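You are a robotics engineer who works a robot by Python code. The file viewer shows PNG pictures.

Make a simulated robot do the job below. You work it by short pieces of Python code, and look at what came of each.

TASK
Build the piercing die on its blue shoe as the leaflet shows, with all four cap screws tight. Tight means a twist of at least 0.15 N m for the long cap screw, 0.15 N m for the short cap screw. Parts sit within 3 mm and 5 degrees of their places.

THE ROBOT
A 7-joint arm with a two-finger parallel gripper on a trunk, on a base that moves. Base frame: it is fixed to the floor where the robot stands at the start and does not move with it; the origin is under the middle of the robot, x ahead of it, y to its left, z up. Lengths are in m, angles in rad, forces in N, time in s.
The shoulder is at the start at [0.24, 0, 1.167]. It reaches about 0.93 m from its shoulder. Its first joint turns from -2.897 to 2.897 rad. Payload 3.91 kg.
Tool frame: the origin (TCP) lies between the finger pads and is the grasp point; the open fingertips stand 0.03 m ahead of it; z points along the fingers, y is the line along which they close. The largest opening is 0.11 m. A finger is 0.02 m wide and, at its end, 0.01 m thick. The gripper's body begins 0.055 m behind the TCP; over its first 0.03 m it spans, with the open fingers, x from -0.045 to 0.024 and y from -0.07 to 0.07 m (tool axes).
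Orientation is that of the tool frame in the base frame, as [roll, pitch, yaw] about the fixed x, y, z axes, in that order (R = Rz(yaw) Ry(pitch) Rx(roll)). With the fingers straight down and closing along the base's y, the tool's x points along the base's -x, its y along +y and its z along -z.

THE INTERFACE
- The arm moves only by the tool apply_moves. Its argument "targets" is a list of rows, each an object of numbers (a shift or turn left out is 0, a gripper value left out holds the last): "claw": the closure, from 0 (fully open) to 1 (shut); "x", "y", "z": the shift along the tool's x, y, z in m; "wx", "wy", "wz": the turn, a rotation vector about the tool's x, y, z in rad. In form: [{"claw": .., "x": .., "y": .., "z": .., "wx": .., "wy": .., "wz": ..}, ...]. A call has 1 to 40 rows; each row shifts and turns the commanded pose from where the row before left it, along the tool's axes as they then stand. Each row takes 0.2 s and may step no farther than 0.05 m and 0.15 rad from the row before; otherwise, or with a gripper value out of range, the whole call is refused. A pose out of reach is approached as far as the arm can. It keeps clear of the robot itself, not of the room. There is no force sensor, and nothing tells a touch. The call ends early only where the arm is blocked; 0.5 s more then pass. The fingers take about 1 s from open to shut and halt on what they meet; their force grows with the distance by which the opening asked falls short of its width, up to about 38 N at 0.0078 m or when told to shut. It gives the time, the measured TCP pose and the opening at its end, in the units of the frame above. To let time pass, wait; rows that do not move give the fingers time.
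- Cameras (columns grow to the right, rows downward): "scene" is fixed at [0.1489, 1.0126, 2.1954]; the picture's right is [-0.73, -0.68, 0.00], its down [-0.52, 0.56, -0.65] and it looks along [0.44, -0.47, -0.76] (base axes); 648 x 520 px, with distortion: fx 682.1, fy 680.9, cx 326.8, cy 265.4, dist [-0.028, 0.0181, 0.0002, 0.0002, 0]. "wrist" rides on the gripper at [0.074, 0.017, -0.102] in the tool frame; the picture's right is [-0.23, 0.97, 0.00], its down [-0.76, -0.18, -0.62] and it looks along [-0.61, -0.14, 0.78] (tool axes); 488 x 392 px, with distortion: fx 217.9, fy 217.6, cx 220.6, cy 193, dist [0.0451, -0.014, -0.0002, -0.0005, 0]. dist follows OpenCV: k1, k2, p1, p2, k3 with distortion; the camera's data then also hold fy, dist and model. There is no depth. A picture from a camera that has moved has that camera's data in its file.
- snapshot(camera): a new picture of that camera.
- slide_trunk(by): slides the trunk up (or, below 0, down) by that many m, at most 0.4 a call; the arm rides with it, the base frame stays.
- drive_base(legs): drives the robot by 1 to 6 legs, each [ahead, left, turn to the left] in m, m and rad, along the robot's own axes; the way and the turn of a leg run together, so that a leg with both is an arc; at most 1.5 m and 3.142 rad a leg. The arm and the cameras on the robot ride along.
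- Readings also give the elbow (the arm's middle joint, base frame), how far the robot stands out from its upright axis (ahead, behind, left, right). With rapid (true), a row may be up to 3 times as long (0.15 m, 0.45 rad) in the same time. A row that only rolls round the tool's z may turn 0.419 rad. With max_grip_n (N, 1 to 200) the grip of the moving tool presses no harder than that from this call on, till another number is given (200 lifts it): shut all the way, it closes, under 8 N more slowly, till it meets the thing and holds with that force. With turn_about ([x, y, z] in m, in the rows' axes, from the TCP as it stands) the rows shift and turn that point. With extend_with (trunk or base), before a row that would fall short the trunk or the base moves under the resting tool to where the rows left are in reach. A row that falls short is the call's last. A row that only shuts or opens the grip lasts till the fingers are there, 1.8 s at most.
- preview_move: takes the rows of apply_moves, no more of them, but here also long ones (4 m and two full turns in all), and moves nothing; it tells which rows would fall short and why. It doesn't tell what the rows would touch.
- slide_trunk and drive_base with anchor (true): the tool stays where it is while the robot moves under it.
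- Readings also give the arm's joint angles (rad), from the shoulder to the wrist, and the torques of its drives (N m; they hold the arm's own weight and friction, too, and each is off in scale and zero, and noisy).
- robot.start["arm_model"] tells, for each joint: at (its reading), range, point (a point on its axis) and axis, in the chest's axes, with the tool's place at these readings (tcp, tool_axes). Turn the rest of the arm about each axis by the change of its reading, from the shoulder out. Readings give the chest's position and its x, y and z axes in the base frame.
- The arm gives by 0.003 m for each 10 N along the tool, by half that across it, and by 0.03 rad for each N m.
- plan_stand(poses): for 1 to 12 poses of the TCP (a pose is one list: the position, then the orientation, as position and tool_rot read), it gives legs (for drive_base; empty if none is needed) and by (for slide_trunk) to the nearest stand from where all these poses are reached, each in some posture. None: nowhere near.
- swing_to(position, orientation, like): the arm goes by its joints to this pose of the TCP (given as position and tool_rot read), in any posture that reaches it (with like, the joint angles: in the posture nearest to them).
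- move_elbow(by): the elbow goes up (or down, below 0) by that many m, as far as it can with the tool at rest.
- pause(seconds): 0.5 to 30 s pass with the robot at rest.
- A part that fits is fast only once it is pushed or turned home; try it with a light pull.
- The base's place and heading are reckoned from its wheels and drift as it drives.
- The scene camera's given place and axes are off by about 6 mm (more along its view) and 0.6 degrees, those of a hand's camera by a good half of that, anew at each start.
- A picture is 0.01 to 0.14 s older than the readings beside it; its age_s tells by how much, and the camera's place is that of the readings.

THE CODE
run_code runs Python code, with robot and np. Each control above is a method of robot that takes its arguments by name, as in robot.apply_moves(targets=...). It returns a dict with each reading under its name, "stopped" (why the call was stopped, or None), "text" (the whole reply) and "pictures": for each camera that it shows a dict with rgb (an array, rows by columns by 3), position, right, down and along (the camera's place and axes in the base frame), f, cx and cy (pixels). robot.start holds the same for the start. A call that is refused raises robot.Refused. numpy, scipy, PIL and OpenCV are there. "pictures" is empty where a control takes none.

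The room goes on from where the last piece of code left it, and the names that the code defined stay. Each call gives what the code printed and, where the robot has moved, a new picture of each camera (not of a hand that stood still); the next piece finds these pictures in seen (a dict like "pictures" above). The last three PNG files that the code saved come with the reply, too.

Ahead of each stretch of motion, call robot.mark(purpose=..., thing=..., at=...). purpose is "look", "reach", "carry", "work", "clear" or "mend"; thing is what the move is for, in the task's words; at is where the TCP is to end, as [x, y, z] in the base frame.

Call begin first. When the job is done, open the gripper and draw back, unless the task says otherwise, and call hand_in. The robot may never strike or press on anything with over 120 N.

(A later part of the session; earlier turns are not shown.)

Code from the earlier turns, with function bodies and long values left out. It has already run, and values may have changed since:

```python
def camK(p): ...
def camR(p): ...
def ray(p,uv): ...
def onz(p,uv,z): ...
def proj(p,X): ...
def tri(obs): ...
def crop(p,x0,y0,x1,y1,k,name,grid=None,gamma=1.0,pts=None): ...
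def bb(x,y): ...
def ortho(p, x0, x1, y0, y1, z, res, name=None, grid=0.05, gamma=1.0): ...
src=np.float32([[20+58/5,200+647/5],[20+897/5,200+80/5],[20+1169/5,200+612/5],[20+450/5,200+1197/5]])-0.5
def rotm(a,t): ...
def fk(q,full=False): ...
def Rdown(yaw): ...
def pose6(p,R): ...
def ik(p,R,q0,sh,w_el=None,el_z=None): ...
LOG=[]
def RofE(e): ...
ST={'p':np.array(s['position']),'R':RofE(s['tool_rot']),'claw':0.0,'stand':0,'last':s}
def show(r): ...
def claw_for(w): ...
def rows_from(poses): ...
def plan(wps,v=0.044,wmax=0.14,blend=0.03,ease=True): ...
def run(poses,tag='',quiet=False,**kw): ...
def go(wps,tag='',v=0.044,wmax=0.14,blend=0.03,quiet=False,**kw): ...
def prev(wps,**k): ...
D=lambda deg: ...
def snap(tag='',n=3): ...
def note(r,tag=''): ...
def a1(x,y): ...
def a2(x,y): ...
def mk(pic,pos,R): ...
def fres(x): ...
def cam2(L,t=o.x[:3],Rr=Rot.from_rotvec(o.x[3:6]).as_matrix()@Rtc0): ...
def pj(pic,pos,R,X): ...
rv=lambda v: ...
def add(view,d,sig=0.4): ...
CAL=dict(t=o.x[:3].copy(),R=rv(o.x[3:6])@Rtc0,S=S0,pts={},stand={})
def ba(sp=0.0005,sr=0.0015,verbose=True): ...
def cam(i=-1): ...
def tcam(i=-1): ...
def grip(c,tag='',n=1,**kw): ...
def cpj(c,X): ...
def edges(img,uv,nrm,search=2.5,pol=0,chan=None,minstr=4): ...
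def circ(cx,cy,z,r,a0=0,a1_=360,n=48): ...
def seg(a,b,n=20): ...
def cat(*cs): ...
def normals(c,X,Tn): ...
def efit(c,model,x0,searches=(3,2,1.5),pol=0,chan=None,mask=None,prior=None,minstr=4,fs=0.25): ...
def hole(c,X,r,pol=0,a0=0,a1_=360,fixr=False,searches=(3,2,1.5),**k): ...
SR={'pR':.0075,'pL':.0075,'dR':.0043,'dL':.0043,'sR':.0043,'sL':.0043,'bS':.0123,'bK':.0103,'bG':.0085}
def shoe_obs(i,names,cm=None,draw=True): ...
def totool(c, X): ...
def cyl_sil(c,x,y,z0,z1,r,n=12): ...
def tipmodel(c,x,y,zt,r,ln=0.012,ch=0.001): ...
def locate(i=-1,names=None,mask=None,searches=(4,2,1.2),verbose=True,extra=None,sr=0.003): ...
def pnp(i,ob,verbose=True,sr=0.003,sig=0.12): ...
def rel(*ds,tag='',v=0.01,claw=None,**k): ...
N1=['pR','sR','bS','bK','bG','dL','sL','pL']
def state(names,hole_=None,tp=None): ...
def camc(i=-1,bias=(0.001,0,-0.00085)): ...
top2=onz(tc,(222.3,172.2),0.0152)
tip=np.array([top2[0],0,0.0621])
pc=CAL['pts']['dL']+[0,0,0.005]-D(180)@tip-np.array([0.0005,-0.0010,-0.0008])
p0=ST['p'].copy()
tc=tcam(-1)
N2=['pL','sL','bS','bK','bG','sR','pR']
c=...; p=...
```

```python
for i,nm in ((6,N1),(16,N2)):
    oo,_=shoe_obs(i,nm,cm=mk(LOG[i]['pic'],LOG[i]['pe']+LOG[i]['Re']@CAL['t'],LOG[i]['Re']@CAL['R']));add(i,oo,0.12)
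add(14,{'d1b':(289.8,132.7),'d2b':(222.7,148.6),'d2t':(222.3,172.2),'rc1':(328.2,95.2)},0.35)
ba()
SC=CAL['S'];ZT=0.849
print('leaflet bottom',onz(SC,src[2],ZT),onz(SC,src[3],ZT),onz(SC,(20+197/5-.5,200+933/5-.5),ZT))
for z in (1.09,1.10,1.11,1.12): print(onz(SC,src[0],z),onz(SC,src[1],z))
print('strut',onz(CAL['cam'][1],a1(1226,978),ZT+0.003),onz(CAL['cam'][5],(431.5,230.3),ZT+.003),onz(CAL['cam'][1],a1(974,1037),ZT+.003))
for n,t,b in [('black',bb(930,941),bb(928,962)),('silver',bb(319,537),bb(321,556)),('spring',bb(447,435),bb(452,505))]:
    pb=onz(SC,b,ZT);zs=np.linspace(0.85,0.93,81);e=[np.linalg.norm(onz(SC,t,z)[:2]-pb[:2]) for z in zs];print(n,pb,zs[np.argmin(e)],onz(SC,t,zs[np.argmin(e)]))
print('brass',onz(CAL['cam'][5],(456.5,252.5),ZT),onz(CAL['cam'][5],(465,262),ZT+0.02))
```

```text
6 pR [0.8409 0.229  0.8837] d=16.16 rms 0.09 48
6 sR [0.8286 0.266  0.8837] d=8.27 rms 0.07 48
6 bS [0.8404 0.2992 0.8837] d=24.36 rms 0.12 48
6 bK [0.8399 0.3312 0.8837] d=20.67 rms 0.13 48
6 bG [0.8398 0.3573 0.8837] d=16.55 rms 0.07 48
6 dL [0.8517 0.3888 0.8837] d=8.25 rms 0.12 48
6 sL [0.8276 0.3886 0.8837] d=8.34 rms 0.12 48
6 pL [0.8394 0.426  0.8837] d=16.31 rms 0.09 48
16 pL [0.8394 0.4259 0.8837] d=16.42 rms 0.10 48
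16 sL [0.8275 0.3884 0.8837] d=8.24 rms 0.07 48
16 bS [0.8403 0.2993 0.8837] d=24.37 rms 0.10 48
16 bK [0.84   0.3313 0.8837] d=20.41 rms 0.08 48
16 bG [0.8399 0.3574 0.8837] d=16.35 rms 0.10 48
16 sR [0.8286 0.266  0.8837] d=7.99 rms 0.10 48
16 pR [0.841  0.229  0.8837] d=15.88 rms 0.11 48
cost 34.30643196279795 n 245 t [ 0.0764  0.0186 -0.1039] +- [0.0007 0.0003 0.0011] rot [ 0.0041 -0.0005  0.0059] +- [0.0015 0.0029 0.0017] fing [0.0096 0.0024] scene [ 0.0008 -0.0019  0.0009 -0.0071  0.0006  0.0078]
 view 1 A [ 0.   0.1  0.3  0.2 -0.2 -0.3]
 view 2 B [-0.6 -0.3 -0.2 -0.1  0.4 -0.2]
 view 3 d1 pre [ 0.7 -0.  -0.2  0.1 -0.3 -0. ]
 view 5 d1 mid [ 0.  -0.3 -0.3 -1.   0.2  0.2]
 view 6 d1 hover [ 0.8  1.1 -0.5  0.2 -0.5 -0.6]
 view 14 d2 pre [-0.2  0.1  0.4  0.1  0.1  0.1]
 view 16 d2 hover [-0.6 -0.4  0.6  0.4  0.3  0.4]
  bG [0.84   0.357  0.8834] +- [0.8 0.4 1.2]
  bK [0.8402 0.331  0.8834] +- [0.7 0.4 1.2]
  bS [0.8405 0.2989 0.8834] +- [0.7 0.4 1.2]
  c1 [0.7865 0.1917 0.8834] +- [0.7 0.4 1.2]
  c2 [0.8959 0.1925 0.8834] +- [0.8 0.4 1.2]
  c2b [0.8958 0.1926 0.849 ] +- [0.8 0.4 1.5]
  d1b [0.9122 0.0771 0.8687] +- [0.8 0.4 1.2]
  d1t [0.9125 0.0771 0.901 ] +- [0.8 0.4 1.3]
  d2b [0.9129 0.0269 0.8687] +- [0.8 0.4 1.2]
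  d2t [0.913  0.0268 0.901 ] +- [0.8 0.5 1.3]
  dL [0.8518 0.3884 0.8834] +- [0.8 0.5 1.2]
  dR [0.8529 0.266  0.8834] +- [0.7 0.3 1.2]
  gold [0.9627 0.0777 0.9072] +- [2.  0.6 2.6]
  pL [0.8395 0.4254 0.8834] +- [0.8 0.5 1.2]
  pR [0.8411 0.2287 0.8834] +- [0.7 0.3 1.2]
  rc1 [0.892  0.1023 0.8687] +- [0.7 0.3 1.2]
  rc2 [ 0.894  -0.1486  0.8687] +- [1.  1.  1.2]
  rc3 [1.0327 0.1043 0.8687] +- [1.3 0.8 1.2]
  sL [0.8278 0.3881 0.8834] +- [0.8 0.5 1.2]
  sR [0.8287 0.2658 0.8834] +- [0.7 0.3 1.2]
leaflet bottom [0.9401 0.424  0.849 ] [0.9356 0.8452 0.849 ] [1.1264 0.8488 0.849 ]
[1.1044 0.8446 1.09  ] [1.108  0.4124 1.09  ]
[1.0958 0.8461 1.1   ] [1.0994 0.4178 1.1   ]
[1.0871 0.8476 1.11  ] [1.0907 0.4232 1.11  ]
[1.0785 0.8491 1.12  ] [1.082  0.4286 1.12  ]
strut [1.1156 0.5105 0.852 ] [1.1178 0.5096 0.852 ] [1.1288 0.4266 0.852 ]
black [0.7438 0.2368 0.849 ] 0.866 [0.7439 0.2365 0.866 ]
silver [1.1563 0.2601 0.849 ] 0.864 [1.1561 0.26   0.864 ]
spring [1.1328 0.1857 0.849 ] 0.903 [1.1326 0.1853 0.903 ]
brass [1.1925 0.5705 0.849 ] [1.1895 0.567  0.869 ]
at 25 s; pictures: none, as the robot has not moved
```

```python
u_=np.linspace(0,1,16)[:,None];ys_=np.linspace(0.424,0.847,43)
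LF=[np.c_[np.full(43,0.94+t*0.15),ys_,np.full(43,0.85+t*0.262)] for t in np.linspace(0,1,21)]
LF+=[np.c_[np.full(26,1.118-t*0.045),np.linspace(0.51,0.76,26),np.full(26,0.85+t*0.22)] for t in np.linspace(0,1,15)]
LF=np.vstack(LF)
def dseg(P,a,b):
    d=b-a;t=np.clip((P-a)@d/(d@d),0,1);return np.linalg.norm(P-a-t[:,None]*d,axis=1).min()
def dbox(Pl,lo,hi): return np.linalg.norm(np.maximum(np.maximum(np.array(lo)-Pl,Pl-np.array(hi)),0),axis=1).min()
def clear(q,sh,P=None):
    P=LF if P is None else P
    ch=np.array([sh[0]-0.1,sh[1],sh[2]]);T,pts,ax=fk(q,True);pts=pts+ch;tp=T[:3,3]+ch;Pl=(P-tp)@T[:3,:3]
    el=pts[1]+ax[2]*0.36
    return np.array([dseg(P,pts[1],el)-0.05,np.linalg.norm(P-pts[3],axis=1).min()-0.07,dseg(P,el,pts[5])-0.04,np.linalg.norm(P-pts[5],axis=1).min()-0.06,
      dbox(Pl,(-0.045,-0.07,-0.15),(0.035,0.07,-0.055)),dbox(Pl,(0,-0.015,-0.135),(0.105,0.05,-0.085))])
def Rt(psi,tilt): return D(psi)@rv([0,np.radians(tilt),0])   # tilt>0: fingers lean toward the camera side
def ikmax(p,R,sh,q0):
    return ik(p,R,q0,sh,el_z=1.45)
res=[]
for shx in (0.66,0.70,0.73):
  for shy in (0.1,0.2,0.3,0.45,0.6):
    for psi,tilt in ((0,0),(270,0),(0,-15),(0,-25),(315,-20),(270,-25),(270,-40),(90,25),(90,40)):
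        R=Rt(psi,tilt);p=np.array([1.191,0.569,0.858])-R[:,2]*0.026;sh=(shx,shy,1.165)
        az=np.arctan2(p[1]-shy,p[0]-shx);j7=(np.radians(150-psi)+az+np.pi)%(2*np.pi)-np.pi
        q,e,el=ikmax(p,R,sh,np.array([-az-0.5,2.0,2.3,1.4,-2.2,-0.9,j7]))
        if e<0.01: res.append((clear(q,sh).min(),shx,shy,psi,tilt,q.round(2),el.round(2),clear(q,sh).round(3)))
res.sort(key=lambda t:-t[0])
for t in res[:25]: print(*t)
print()
for t in [t for t in res if t[4]==0][:6]: print(*t)
```

```text
0.07168705925873123 0.73 0.6 0 -25 [-0.34  2.06  2.57  1.53 -2.63 -1.15  2.72] [1.05 0.69 1.31] [0.174 0.131 0.072 0.144 0.085 0.139]
0.06243550063736076 0.73 0.6 0 -15 [-0.37  2.16  2.57  1.7  -2.55 -0.93  2.65] [1.03 0.7  1.34] [0.202 0.165 0.062 0.104 0.069 0.123]
0.05970073437517356 0.7 0.6 0 -25 [-0.31  2.01  2.57  1.39 -2.63 -1.23  2.75] [1.03 0.68 1.29] [0.169 0.119 0.06  0.144 0.085 0.139]
0.058988667837340324 0.73 0.45 0 -25 [-0.59  2.04  2.57  1.48 -2.51 -1.22  2.93] [1.02 0.62 1.3 ] [0.183 0.133 0.059 0.144 0.085 0.139]
0.054002069859683886 0.7 0.6 0 -15 [-0.34  2.11  2.57  1.58 -2.56 -0.99  2.69] [1.01 0.69 1.32] [0.203 0.156 0.054 0.104 0.069 0.123]
0.051890972723029595 0.73 0.45 0 -15 [-0.64  2.14  2.57  1.65 -2.47 -0.98  2.89] [1.   0.63 1.33] [0.215 0.17  0.052 0.104 0.069 0.123]
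0.04799596452531573 0.7 0.45 0 -25 [-0.55  1.99  2.57  1.34 -2.52 -1.29  2.96] [1.   0.61 1.28] [0.176 0.123 0.048 0.144 0.085 0.139]
0.04416306745690216 0.7 0.45 0 -15 [-0.6   2.09  2.57  1.52 -2.49 -1.04  2.92] [0.98 0.62 1.32] [0.215 0.162 0.044 0.104 0.069 0.123]
0.04153051272676433 0.66 0.6 0 -15 [-0.31  2.03  2.57  1.39 -2.57 -1.09  2.73] [0.99 0.68 1.3 ] [0.196 0.144 0.042 0.104 0.069 0.123]
0.041501657293732154 0.66 0.6 0 -25 [-0.26  1.92  2.57  1.18 -2.63 -1.33  2.8 ] [1.   0.67 1.26] [0.155 0.104 0.042 0.144 0.085 0.139]
0.03288999529690436 0.73 0.45 315 -20 [-0.55  2.14  2.57  1.7  -2.22 -1.03 -2.9 ] [1.01 0.6  1.34] [0.21  0.167 0.051 0.101 0.033 0.086]
0.032888907752738304 0.7 0.45 315 -20 [-0.52  2.1   2.57  1.58 -2.24 -1.08 -2.85] [0.99 0.59 1.32] [0.21  0.159 0.043 0.101 0.033 0.086]
0.03288876421269246 0.73 0.3 315 -20 [-0.79  2.08  2.57  1.54 -2.14 -1.06 -2.62] [0.98 0.52 1.31] [0.215 0.163 0.038 0.101 0.033 0.086]
0.032886913676145955 0.66 0.6 315 -20 [-0.21  2.02  2.57  1.38 -2.35 -1.19 -2.98] [0.99 0.65 1.29] [0.187 0.135 0.038 0.101 0.033 0.086]
0.032573225999086776 0.66 0.45 0 -15 [-0.55  2.01  2.57  1.34 -2.51 -1.13  2.96] [0.96 0.61 1.29] [0.206 0.152 0.033 0.104 0.069 0.123]
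0.03168131932688505 0.66 0.45 315 -20 [-0.47  2.02  2.57  1.4  -2.26 -1.16 -2.78] [0.97 0.59 1.3 ] [0.203 0.15  0.032 0.101 0.033 0.086]
0.03039479180537124 0.66 0.45 0 -25 [-0.49  1.89  2.55  1.12 -2.51 -1.39  3.  ] [0.98 0.6  1.25] [0.161 0.108 0.03  0.144 0.085 0.139]
0.029967357066329255 0.7 0.3 315 -20 [-0.74  2.03  2.57  1.41 -2.17 -1.12 -2.58] [0.96 0.51 1.3 ] [0.21  0.156 0.03  0.101 0.033 0.086]
0.026917443883243207 0.73 0.6 0 0 [-0.56  2.16  2.35  1.93 -2.07 -0.73  2.25] [1.01 0.75 1.35] [0.216 0.178 0.027 0.044 0.045 0.096]
0.026120096216393628 0.73 0.2 315 -20 [-0.89  1.99  2.57  1.33 -2.13 -1.11 -2.4 ] [0.96 0.45 1.29] [0.203 0.148 0.026 0.101 0.033 0.086]
0.023639841452312522 0.7 0.6 0 0 [-0.48  2.16  2.43  1.82 -2.19 -0.73  2.37] [0.99 0.73 1.34] [0.229 0.184 0.024 0.044 0.045 0.096]
0.023397845672027094 0.73 0.2 0 -15 [-0.92  1.93  2.57  1.14 -2.4  -1.22 -2.9 ] [0.96 0.46 1.26] [0.187 0.132 0.023 0.104 0.069 0.123]
0.021736292539973685 0.73 0.6 270 0 [-0.56  2.16  2.35  1.93 -2.07 -0.73 -2.46] [1.01 0.75 1.35] [0.216 0.178 0.027 0.044 0.022 0.046]
0.021736221949630666 0.7 0.6 270 0 [-0.48  2.16  2.43  1.82 -2.19 -0.73 -2.34] [0.99 0.73 1.34] [0.229 0.184 0.024 0.044 0.022 0.046]
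0.019980069071112508 0.73 0.2 0 -25 [-0.83  1.82  2.57  0.92 -2.36 -1.47 -2.88] [0.98 0.45 1.22] [0.137 0.083 0.02  0.144 0.085 0.139]

0.026917443883243207 0.73 0.6 0 0 [-0.56  2.16  2.35  1.93 -2.07 -0.73  2.25] [1.01 0.75 1.35] [0.216 0.178 0.027 0.044 0.045 0.096]
0.023639841452312522 0.7 0.6 0 0 [-0.48  2.16  2.43  1.82 -2.19 -0.73  2.37] [0.99 0.73 1.34] [0.229 0.184 0.024 0.044 0.045 0.096]
0.021736292539973685 0.73 0.6 270 0 [-0.56  2.16  2.35  1.93 -2.07 -0.73 -2.46] [1.01 0.75 1.35] [0.216 0.178 0.027 0.044 0.022 0.046]
0.021736221949630666 0.7 0.6 270 0 [-0.48  2.16  2.43  1.82 -2.19 -0.73 -2.34] [0.99 0.73 1.34] [0.229 0.184 0.024 0.044 0.022 0.046]
0.019427626814283387 0.66 0.6 0 0 [-0.36  2.16  2.57  1.66 -2.39 -0.73  2.55] [0.96 0.69 1.34] [0.243 0.191 0.019 0.044 0.045 0.096]
0.01942025629654818 0.66 0.6 270 0 [-0.36  2.16  2.57  1.66 -2.39 -0.73 -2.16] [0.96 0.69 1.34] [0.243 0.192 0.019 0.044 0.022 0.046]
at 25 s; pictures: none, as the robot has not moved
```

```python
robot.mark(purpose='clear',thing='second dowel pin',at=[0.851,0.389,0.98])
r=run([(ST['p']+[0,0,0.003],ST['R'],claw_for(0.028)),(ST['p']+[0,0,0.003],ST['R'],None)],'d2 rel')
robot.mark(purpose='reach',thing='black die button',at=[0.744,0.237,0.887])
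p0=ST['p'].copy()
wps=[(p0+[0,0,0.05],None,None),((0.76,0.26,0.985),D(100),claw_for(0.036)),((0.744,0.2367,0.95),D(90),claw_for(0.036))]
prev(wps)
r=go(wps,'bk hover')
c=cam()
crop(c,130,60,400,230,5,'a.png',10,gamma=0.6,pts=cpj(c,[CAL['pts'][n] for n in SR]+[(0.744,0.2367,0.849),(0.744,0.2367,0.867)]))
```

```text
t 25.6 pos [0.8509 0.3864 0.9285] err(mm) [-0.2 -2.2 -3.1] rot err(mrad) [-1.6  1.  -3.6] w 0.0286 stop None
   q [-1.573, 1.494, 1.6, 2.0, -1.489, -1.576, -0.431] elbow [0.5096, 0.5072, 1.1368] tq [-0.06, 9.15, -5.68, -0.23, 0.0, -0.2, 0.31] chest [0.3734, 0.148, 1.1636] view 19
14 every row is in reach
t 28.8 pos [0.7452 0.2365 0.9495] err(mm) [ 1.2 -0.2 -0.5] rot err(mrad) [ 3.  -0.6 -7.8] w 0.0353 stop None
   q [-1.583, 1.485, 1.602, 2.522, -1.496, -1.623, 0.634] elbow [0.5029, 0.5068, 1.1399] tq [-0.91, 7.24, -4.1, 0.09, 0.17, -0.12, 0.27] chest [0.3726, 0.1473, 1.1708] view 20
at 29 s; pictures: scene, wrist, a.png
```

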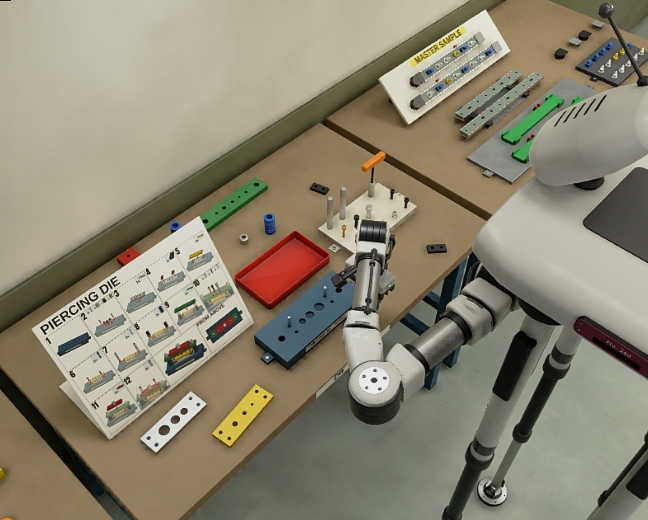

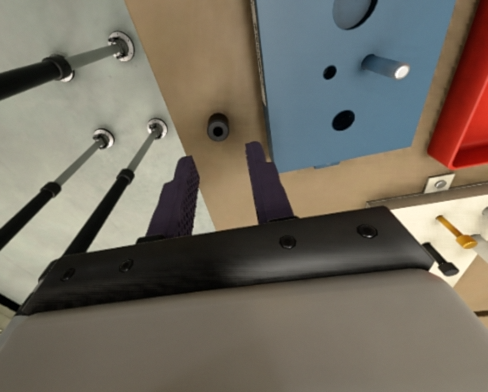

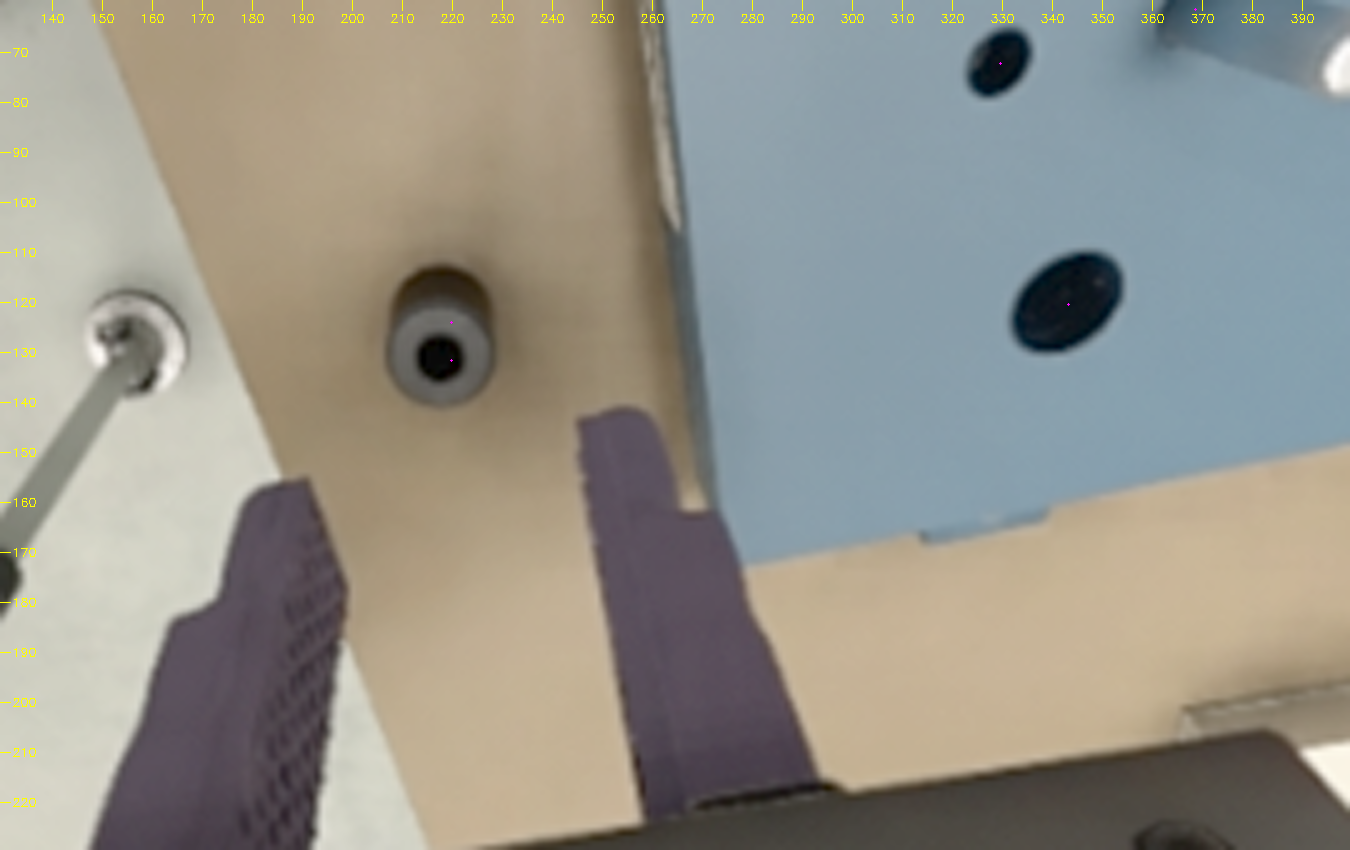

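```python
oo,_=shoe_obs(20,['pR','sR']);add(20,oo,0.12)
add(20,{'c2':(412.3,146.3)},0.5)
ba(verbose=False);print(CAL['t'],CAL['z'])
c=CAL['cam'][20];ZT=0.849
def cylmodel(c,x,y,zb,zt,r,ri=None,top=True,side=True,base=True):
    ls,a,b=cyl_sil(c,x,y,zb+0.002,zt-0.002,r,8);cs=[]
    if side: cs+=ls
    if base: cs.append(circ(x,y,zb,r,a-70,a+70,18))
    if top: cs.append(circ(x,y,zt,r,a+110,a+250,18))
    if ri: cs.append(circ(x,y,zt,ri,n=24))
    return cat(*cs)
X0=onz(c,(217.5,130.8),0.869);print(X0)
xx,inf=efit(c,lambda y:cylmodel(c,y[0],y[1],ZT,y[2],y[3],y[4]),[X0[0],X0[1],0.869,0.01,0.0045],searches=(2,1.5,1));print(xx,inf['rms'],inf['n'],inf['N'])
crop(c,195,100,245,150,14,'a.png',5,gamma=0.6,pts=inf['E'])
print('wheels',onz(c,[(121,46),(157,129),(103,139),(62,66)],0.03))
```

```text
20 pR [0.8409 0.2287 0.8834] d=16.18 rms 0.10 48
20 sR [0.8285 0.2659 0.8834] d=8.38 rms 0.10 48
[ 0.0763  0.0188 -0.1041] {'dtop': np.float64(0.9012536583053415), 'gold': np.float64(0.907454733891257), 'rack': np.float64(0.8688963389208103), 'shoe': np.float64(0.8835970443956764), 'table': np.float64(0.848923076059014)}
[0.7426 0.2386 0.869 ]
[0.7426 0.2381 0.8682 0.0098 0.0045] 0.10635766123877681 76 76
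wheels [[ 0.3651  0.3182  0.03  ]
 [ 0.3596 -0.0181  0.03  ]
 [ 0.0784 -0.0044  0.03  ]
 [ 0.0997  0.3118  0.03  ]]
at 29 s; pictures: a.png
```

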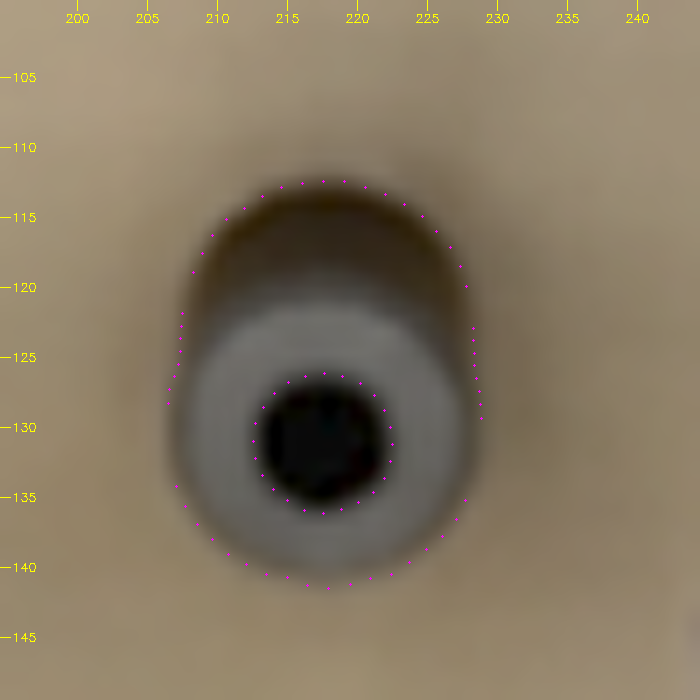

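```python
def toolpose(c):
    R=camR(c)@CAL['R'].T;return np.array(c['position'])-R@CAL['t'],R
pe,Re=toolpose(c);bias=pe-ST['p'];print('bias',bias)
pg=np.array([xx[0],xx[1],ZT+0.0075+0.03])-bias
r=go([(pg+[0,0,0.025],None,None),(pg,None,claw_for(0.032))],'bk pre',v=0.025)
tc=tcam();zb=0.0375
x1,inf=efit(tc,lambda y:circ(y[0],y[1],zb-0.020,y[2]),[0,0,0.0045],searches=(3,2,1));print('button in tool',x1,inf['rms'],inf['n'])
crop(tc,180,125,260,205,10,'a.png',5,gamma=0.6,pts=inf['E'])
assert abs(x1[1])<0.002 and abs(x1[0])<0.003
r=grip(1.0,'bk grip')
robot.mark(purpose='carry',thing='black die button',at=[0.840,0.331,0.917])
tip=np.array([x1[0],-0.0004,zb])
pc=CAL['pts']['bK']+[0,0,0.005]-D(90)@tip-np.array([0.0005,0,-0.0003])
p0=ST['p'].copy()
r=go([(p0+[0,0,0.075],None,None),(pc+[0,0,0.035],None,None),(pc,None,None)],'bk hover2',v=0.035)
c=cam();crop(c,130,0,330,200,6,'b.png',10,gamma=0.6,pts=cpj(c,[CAL['pts'][n] for n in SR]))
```

```text
bias [ 0.0013 -0.0003 -0.0007]
t 30.2 pos [0.7438 0.2373 0.8858] err(mm) [ 2.6 -1.1 -1.4] rot err(mrad) [ 0.   0.6 -4.8] w 0.0324 stop None
   q [-1.599, 1.433, 1.808, 2.498, -1.299, -1.543, 0.649] elbow [0.4992, 0.5033, 1.1104] tq [-0.21, 7.5, -4.23, 1.93, 0.04, -0.16, 0.18] chest [0.3726, 0.1478, 1.1689] view 21
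button in tool [0.     0.     0.0045] 9 0
t 31.2 pos [0.7438 0.2373 0.8859] err(mm) [ 2.6 -1.1 -1.3] rot err(mrad) [ 0.   0.6 -4.8] w 0.0 stop None
   q [-1.599, 1.433, 1.808, 2.499, -1.299, -1.543, 0.649] elbow [0.4992, 0.5033, 1.1104] tq [-0.23, 6.85, -4.2, 1.92, 0.15, -0.17, 0.2] chest [0.3726, 0.1478, 1.1689] view 22
t 33.2 pos [0.8398 0.3296 0.9246] err(mm) [-0.1 -1.4 -1.8] rot err(mrad) [ 0.   2.6 -4.8] w 0.0 stop None
   q [-1.536, 1.478, 1.621, 2.124, -1.468, -1.58, 0.981] elbow [0.5238, 0.5015, 1.1314] tq [-1.18, 8.86, -5.46, 0.9, 0.22, -0.11, 0.19] chest [0.3727, 0.1476, 1.1671] view 23
at 33 s; pictures: scene, wrist, a.png, b.png
```

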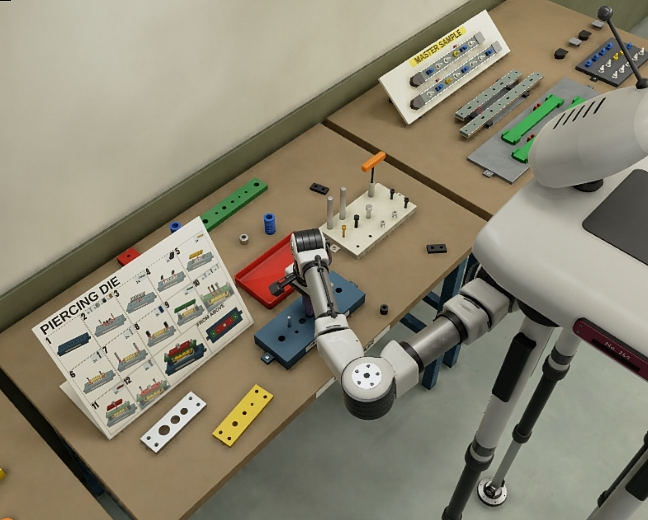

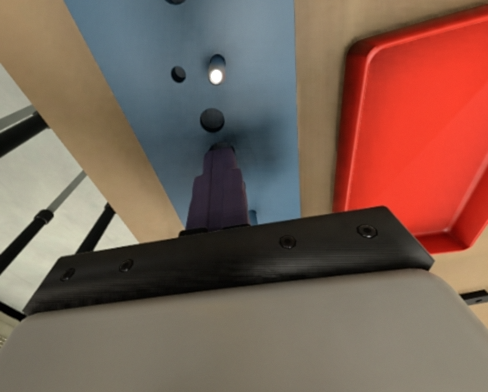

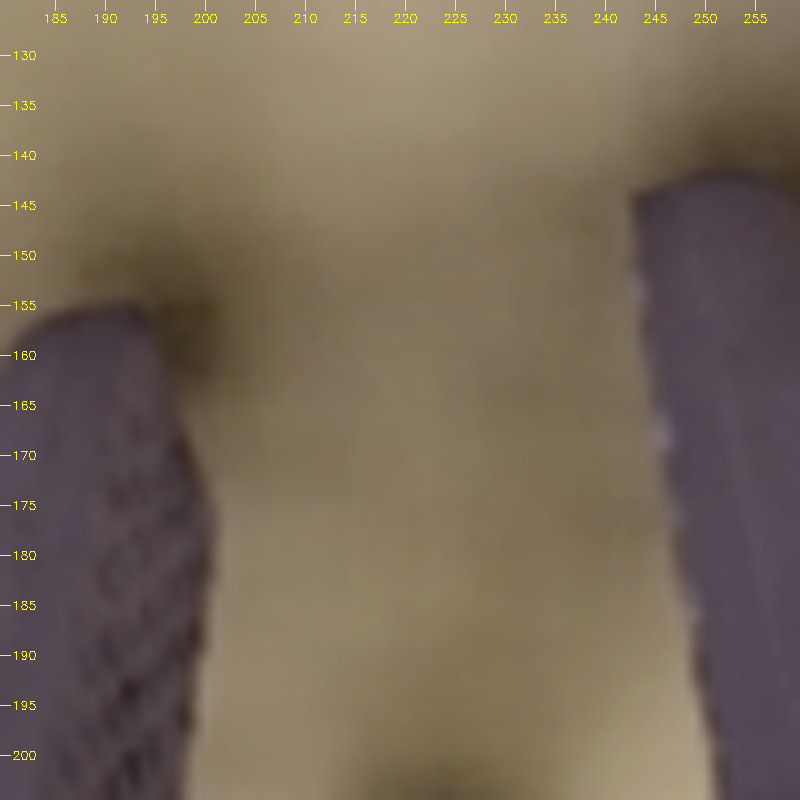

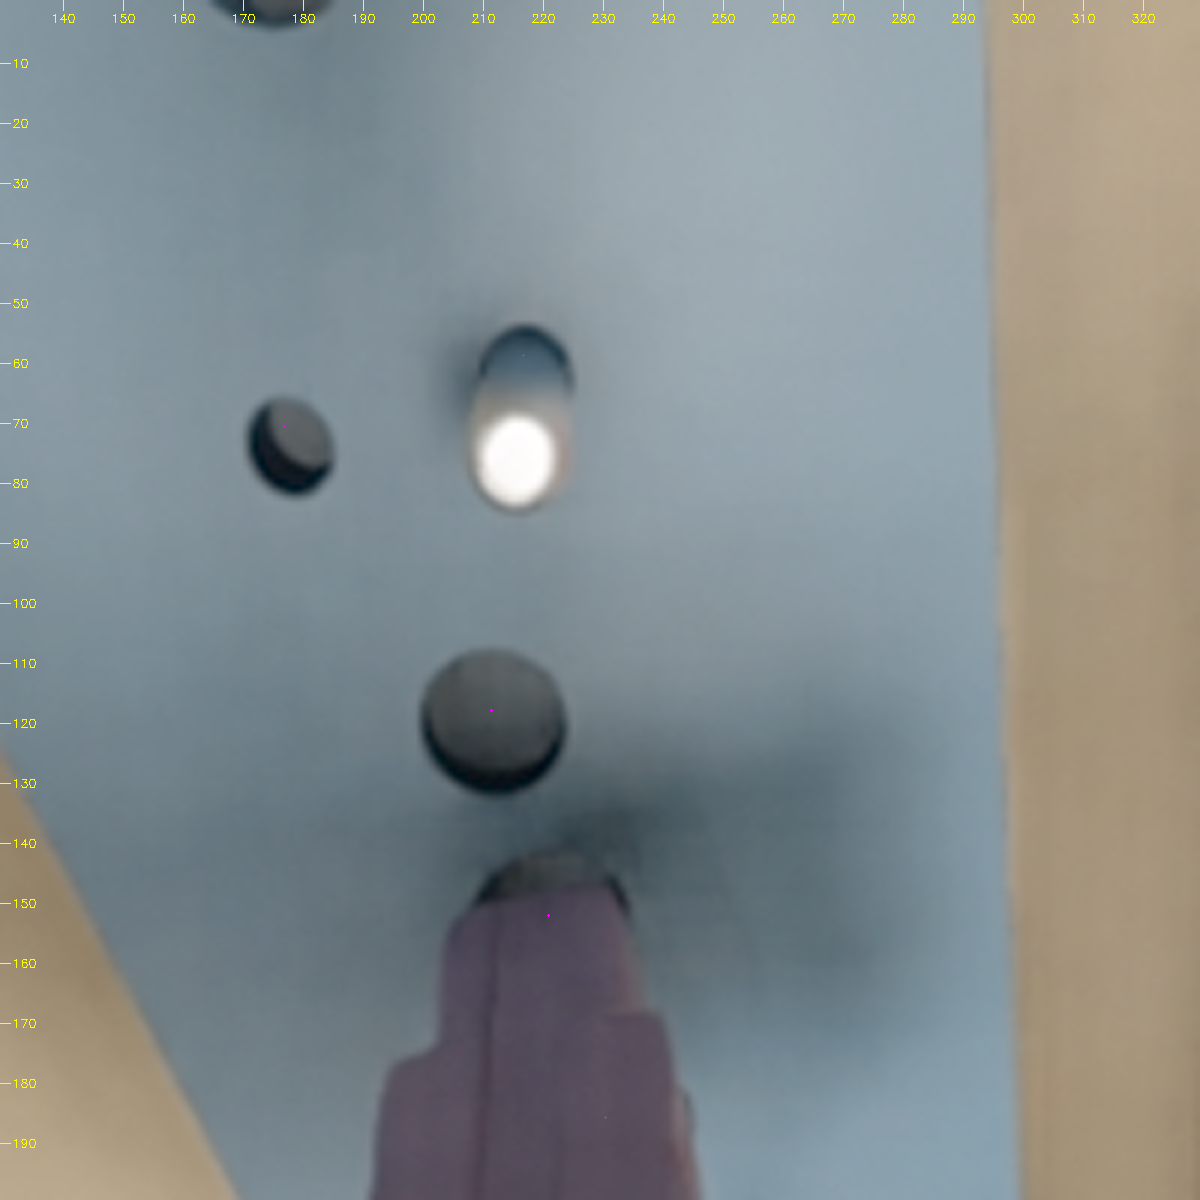

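```python
crop(LOG[21]['pic'],100,0,400,260,4,'a.png',10,gamma=0.7)
crop(LOG[22]['pic'],100,0,400,260,4,'b.png',10,gamma=0.7)
sc=robot.snapshot(camera='scene')['pictures']['scene']
crop(sc,340,280,420,340,12,'c.png',5)
print(LOG[20]['cp'],LOG[21]['cp'],pg,xx)
print(rows_from([(pg,ST['R'],None)]))
print(onz(SC,(384,311),0.849))
```

```text
[0.744  0.2367 0.95  ] [0.7412 0.2384 0.8872] [0.7412 0.2384 0.8872] [0.7426 0.2381 0.8682 0.0098 0.0045]
[{'x': -0.09262388938713892, 'y': -0.09864465532385291, 'z': 0.0391696725498729, 'wx': 0.0, 'wy': 0.0, 'wz': 0.0}]
[0.732  0.1799 0.849 ]
at 33 s; pictures: a.png, b.png, c.png
```

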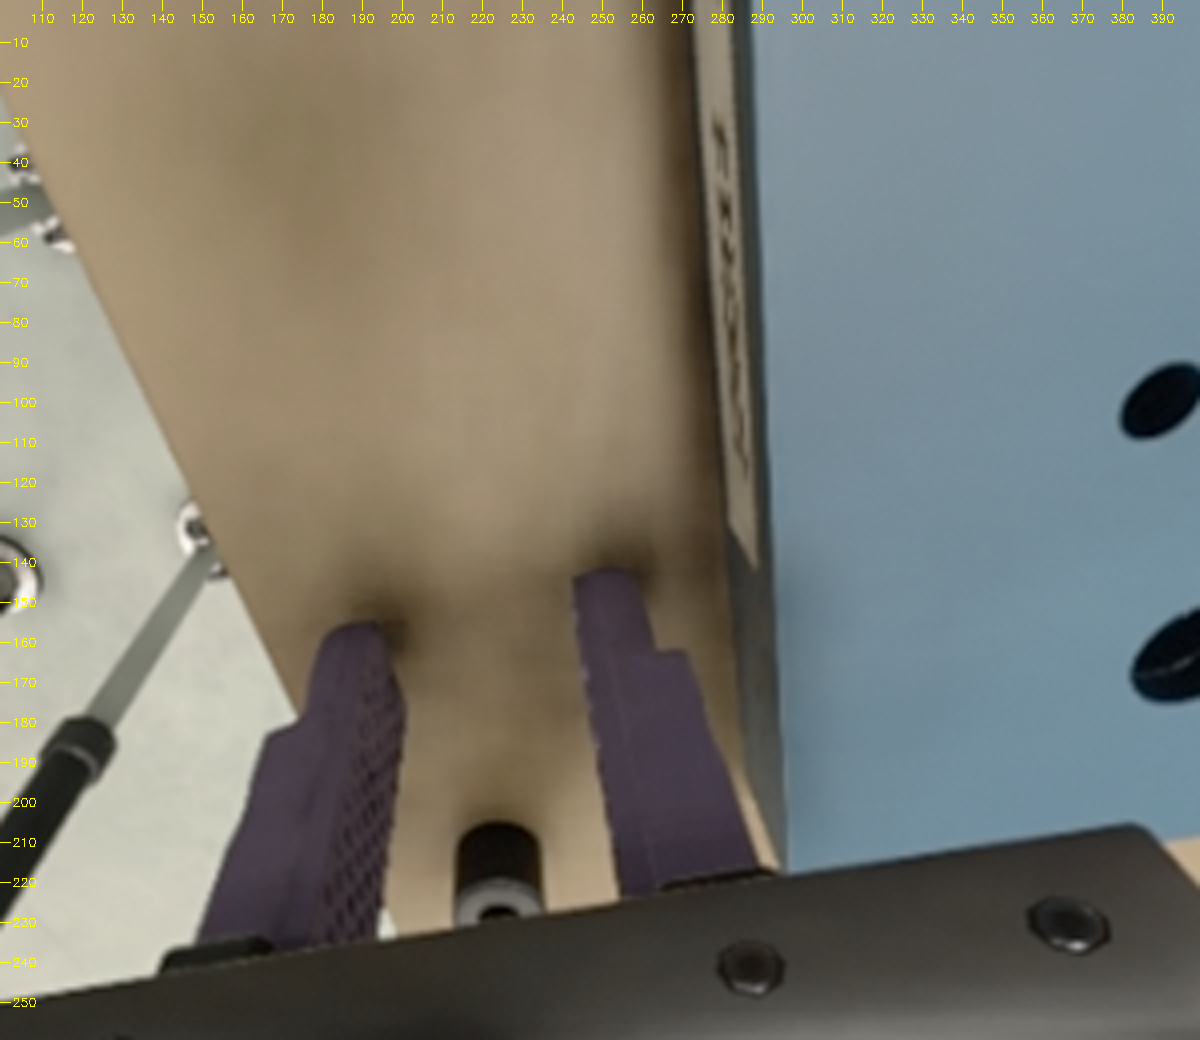

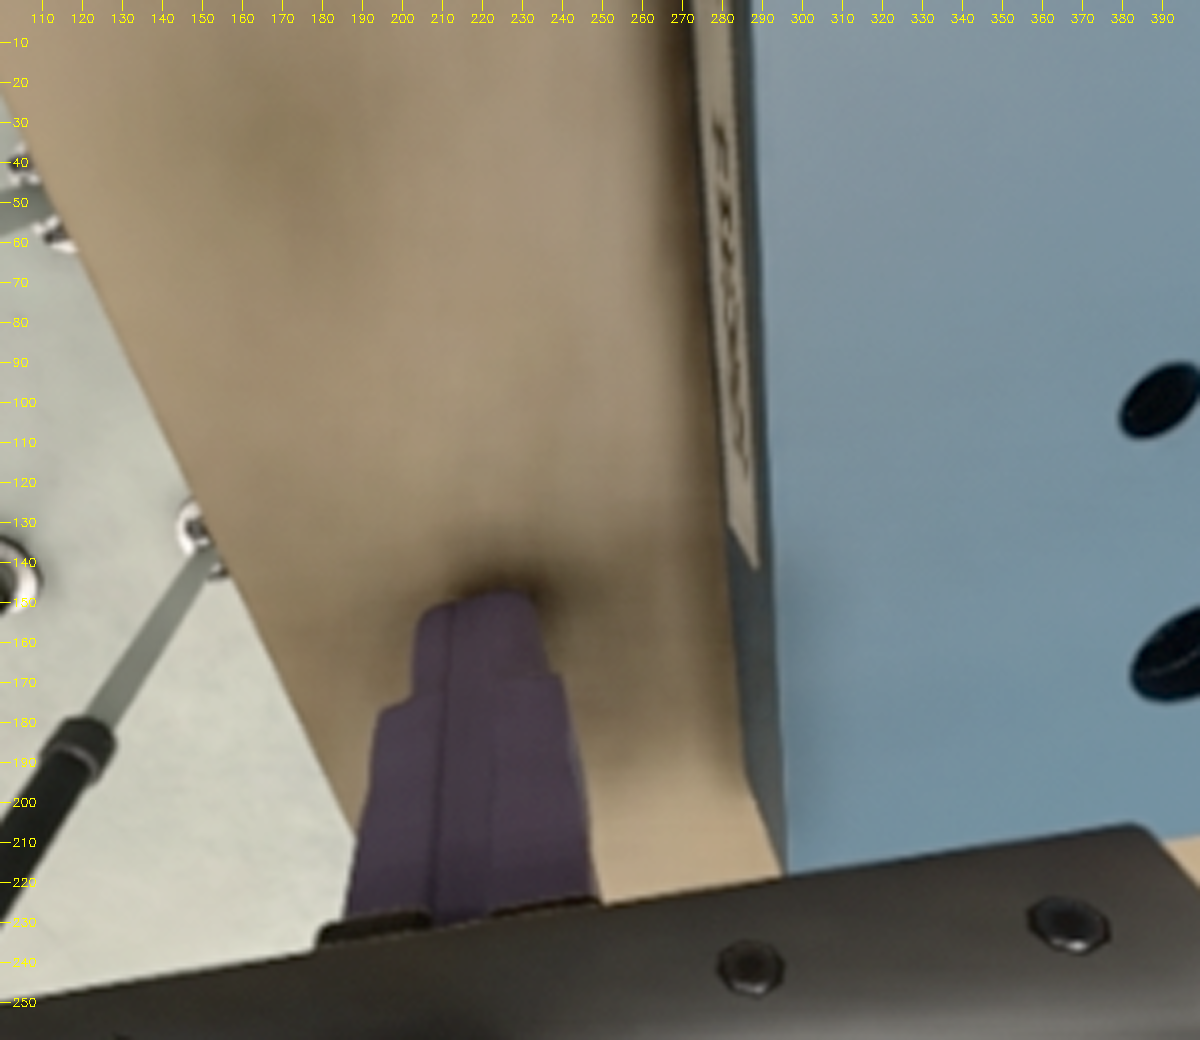

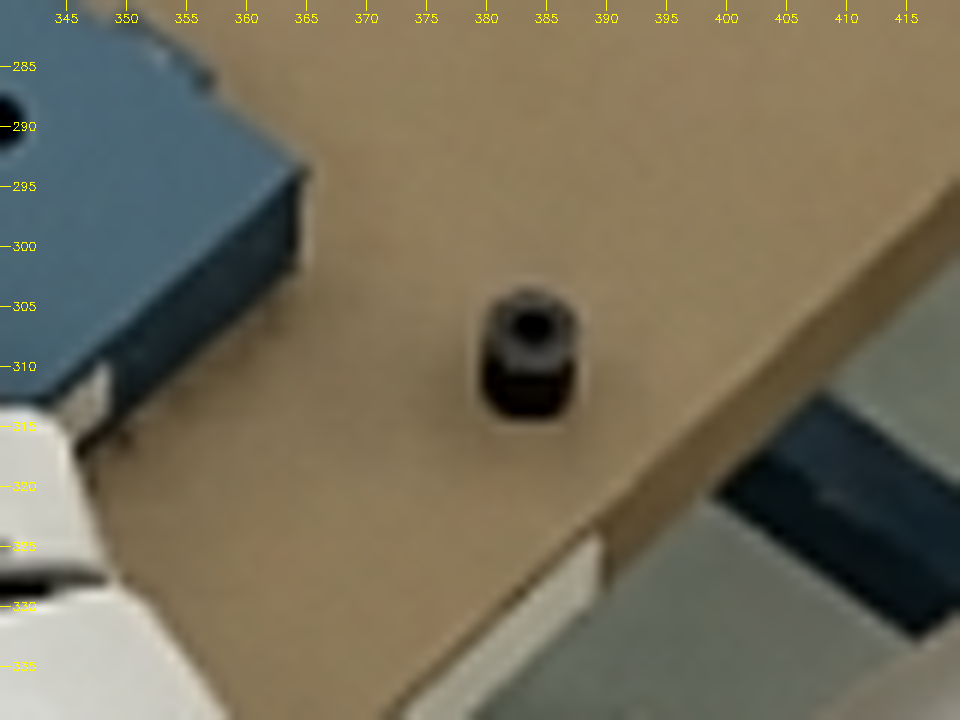

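```python
robot.mark(purpose='mend',thing='black die button',at=[0.732,0.180,0.887])
def drive(dx,dy,tag='',dth=0.0):
    p0=np.array(ST['last']['position']);c0=np.array(ST['last']['chest position']);ax0=np.array(ST['last']['chest axes'])
    r=robot.drive_base(legs=[[dx,dy,dth]])
    c1=np.array(r['chest position']);ax1=np.array(r['chest axes'])
    a=np.arctan2(ax1[0,1],ax1[0,0])-np.arctan2(ax0[0,1],ax0[0,0]);Z=rv([0,0,a])
    pn=c1+Z@(ST['p']-c0);pn[2]=ST['p'][2];ST['p']=pn;ST['R']=Z@ST['R'];ST['stand']+=1
    note(r,tag);show(r);print('   base',r['robot x, y, heading'],'dyaw',a);return r
p0=ST['p'].copy()
r=go([(p0+[-0.01,0,0.05],None,claw_for(0.02)),((0.767,0.18,0.96),None,claw_for(0.045))],'bk re')
r=drive(-0.035,0,'bk re2')
c=cam();X0=onz(SC,(383.7,306.6),0.869);print(X0)
crop(c,170,80,290,190,9,'a.png',5,gamma=0.6,pts=cpj(c,X0))
```

```text
t 35.4 pos [0.7674 0.1786 0.9578] err(mm) [ 0.4 -1.4 -2.2] rot err(mrad) [1.  1.6 0.2] w 0.0484 stop None
   q [-1.356, 1.52, 1.564, 2.491, -1.545, -1.618, 0.435] elbow [0.588, 0.4918, 1.1459] tq [-1.17, 7.18, -4.22, -0.56, 0.01, -0.17, 0.29] chest [0.3727, 0.1476, 1.167] view 24
t 36.6 pos [0.7319 0.1779 0.9588] err(mm) [ 0.  -1.7 -1.2] rot err(mrad) [ 2.   0.6 -1.8] w 0.0455 stop None
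   q [-1.358, 1.518, 1.564, 2.491, -1.545, -1.618, 0.435] elbow [0.55, 0.4886, 1.1508] tq [-0.3, 7.0, -4.36, -0.1, 0.25, -0.17, 0.21] chest [0.3375, 0.148, 1.166] view 25
   base [0.1988, 0.1458, -0.007] dyaw -0.0019999224564426323
[0.7325 0.1826 0.869 ]
at 37 s; pictures: scene, wrist, a.png
```

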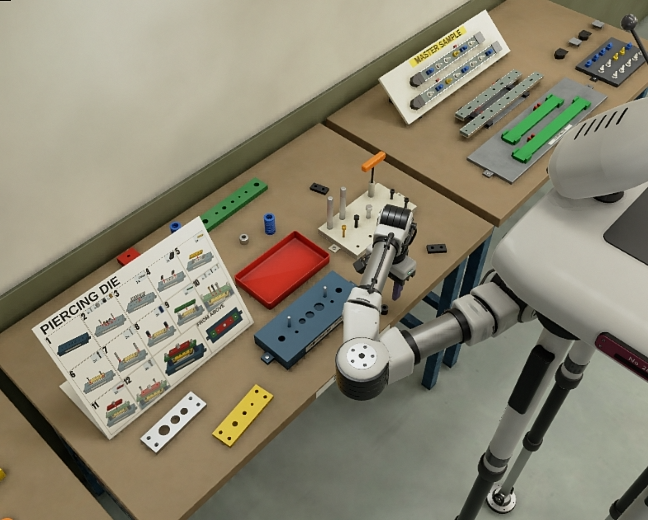

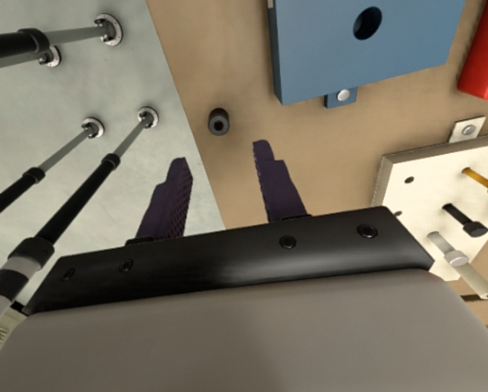

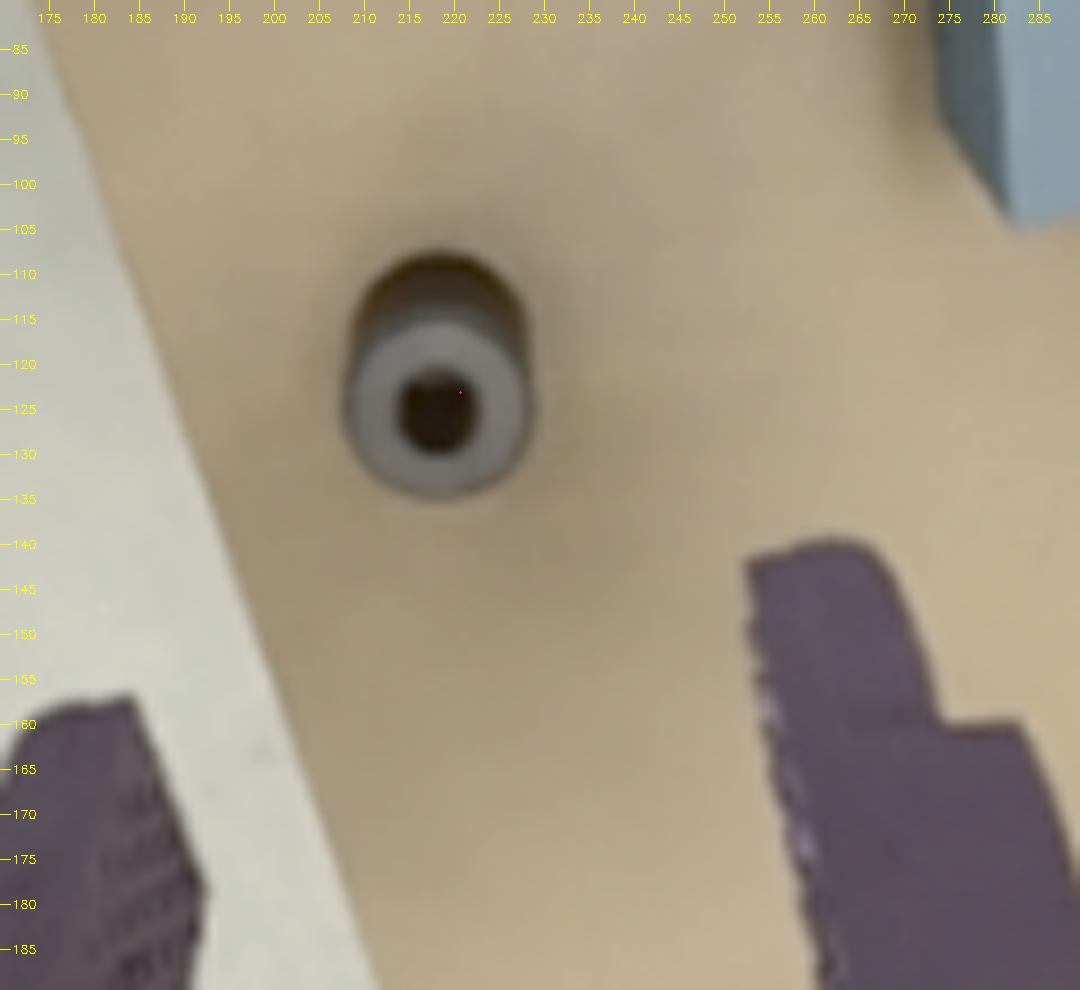

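```python
_plan0=plan
def plan(wps,v=0.044,wmax=0.14,blend=0.03,ease=True):
    out=_plan0(wps,v,wmax,blend,ease)
    C=[ST['claw']]
    for w in wps: C.append(w[2] if len(w)>2 and w[2] is not None else C[-1])
    lv=[C[0]]
    for c_ in C[1:]:
        if abs(c_-lv[-1])>1e-9: lv.append(c_)
    res=[];k=0
    for (pp,R,c_) in out:   # step to the next level as soon as the interpolation leaves the present one
        while k+1<len(lv):
            a,b=lv[k],lv[k+1]
            started=(c_-a)*(b-a)>1e-9 and (k==0 or reached)
            if started: k+=1;reached=False
            break
        if abs(c_-lv[k])<1e-6: reached=True
        elif k>0 and k+1<len(lv) and (c_-lv[k])*(lv[k+1]-lv[k])>0 and (lv[k+1]-lv[k])*(lv[k]-lv[k-1])>0: reached=True
        res.append((pp,R,lv[k]))
    res[-1]=(res[-1][0],res[-1][1],lv[-1])
    return res
def tool_now(i=-1): L=LOG[i];return L['p'],L['R']
def measure_cyl(c,X0,zb,zt,r,ri,**k):
    xx,inf=efit(c,lambda y:cylmodel(c,y[0],y[1],zb,zt,y[2],y[3]),[X0[0],X0[1],r,ri],searches=(3,1.5,1),**k)
    print('cyl',xx,'rms %.2f'%inf['rms'],inf['n'],'/',inf['N']);return xx,inf
def camz(i=-1,dz=-0.0008):  # camera placed by the commanded pose
    L=LOG[i];p=L['cp']+[0,0,dz];return mk(L['pic'],p+L['R']@CAL['t'],L['R']@CAL['R'])
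c=camz();X0=onz(c,(218.3,125.2),0.8685)
xx,inf=measure_cyl(c,X0,ZT,0.8685,0.0098,0.0045)
pg=np.array([xx[0],xx[1],ZT+0.0075+0.03+0.0008])
r=go([(pg+[0,0,0.03],D(90),None),(pg,None,None)],'bk pre',v=0.025)
def intool_hole(z,r,x0=(0,0),**k):
    tc=tcam();x1,inf=efit(tc,lambda y:circ(y[0],y[1],z,y[2]),[x0[0],x0[1],r],searches=(4,2,1),**k);print('in tool',x1,'rms %.2f'%inf['rms'],inf['n']);return x1,inf
zb=0.0375
x1,inf=intool_hole(zb-0.0195,0.0045,pol=-1)
crop(tcam(),170,125,270,205,10,'a.png',5,gamma=0.6,pts=inf['E'])
```

```text
cyl [0.7297 0.1825 0.0098 0.0045] rms 0.14 76 / 76
t 37.7 pos [0.7301 0.1825 0.8861] err(mm) [ 0.4  0.  -1.2] rot err(mrad) [ 2.   2.6 -5.8] w 0.0455 stop None
   q [-1.381, 1.435, 1.791, 2.47, -1.314, -1.543, 0.459] elbow [0.5392, 0.4892, 1.1099] tq [-1.03, 7.17, -4.13, 1.7, 0.15, -0.13, 0.19] chest [0.3374, 0.1474, 1.1662] view 26
in tool [-0.0006  0.0016  0.0046] rms 0.08 48
at 38 s; pictures: scene, wrist, a.png
```

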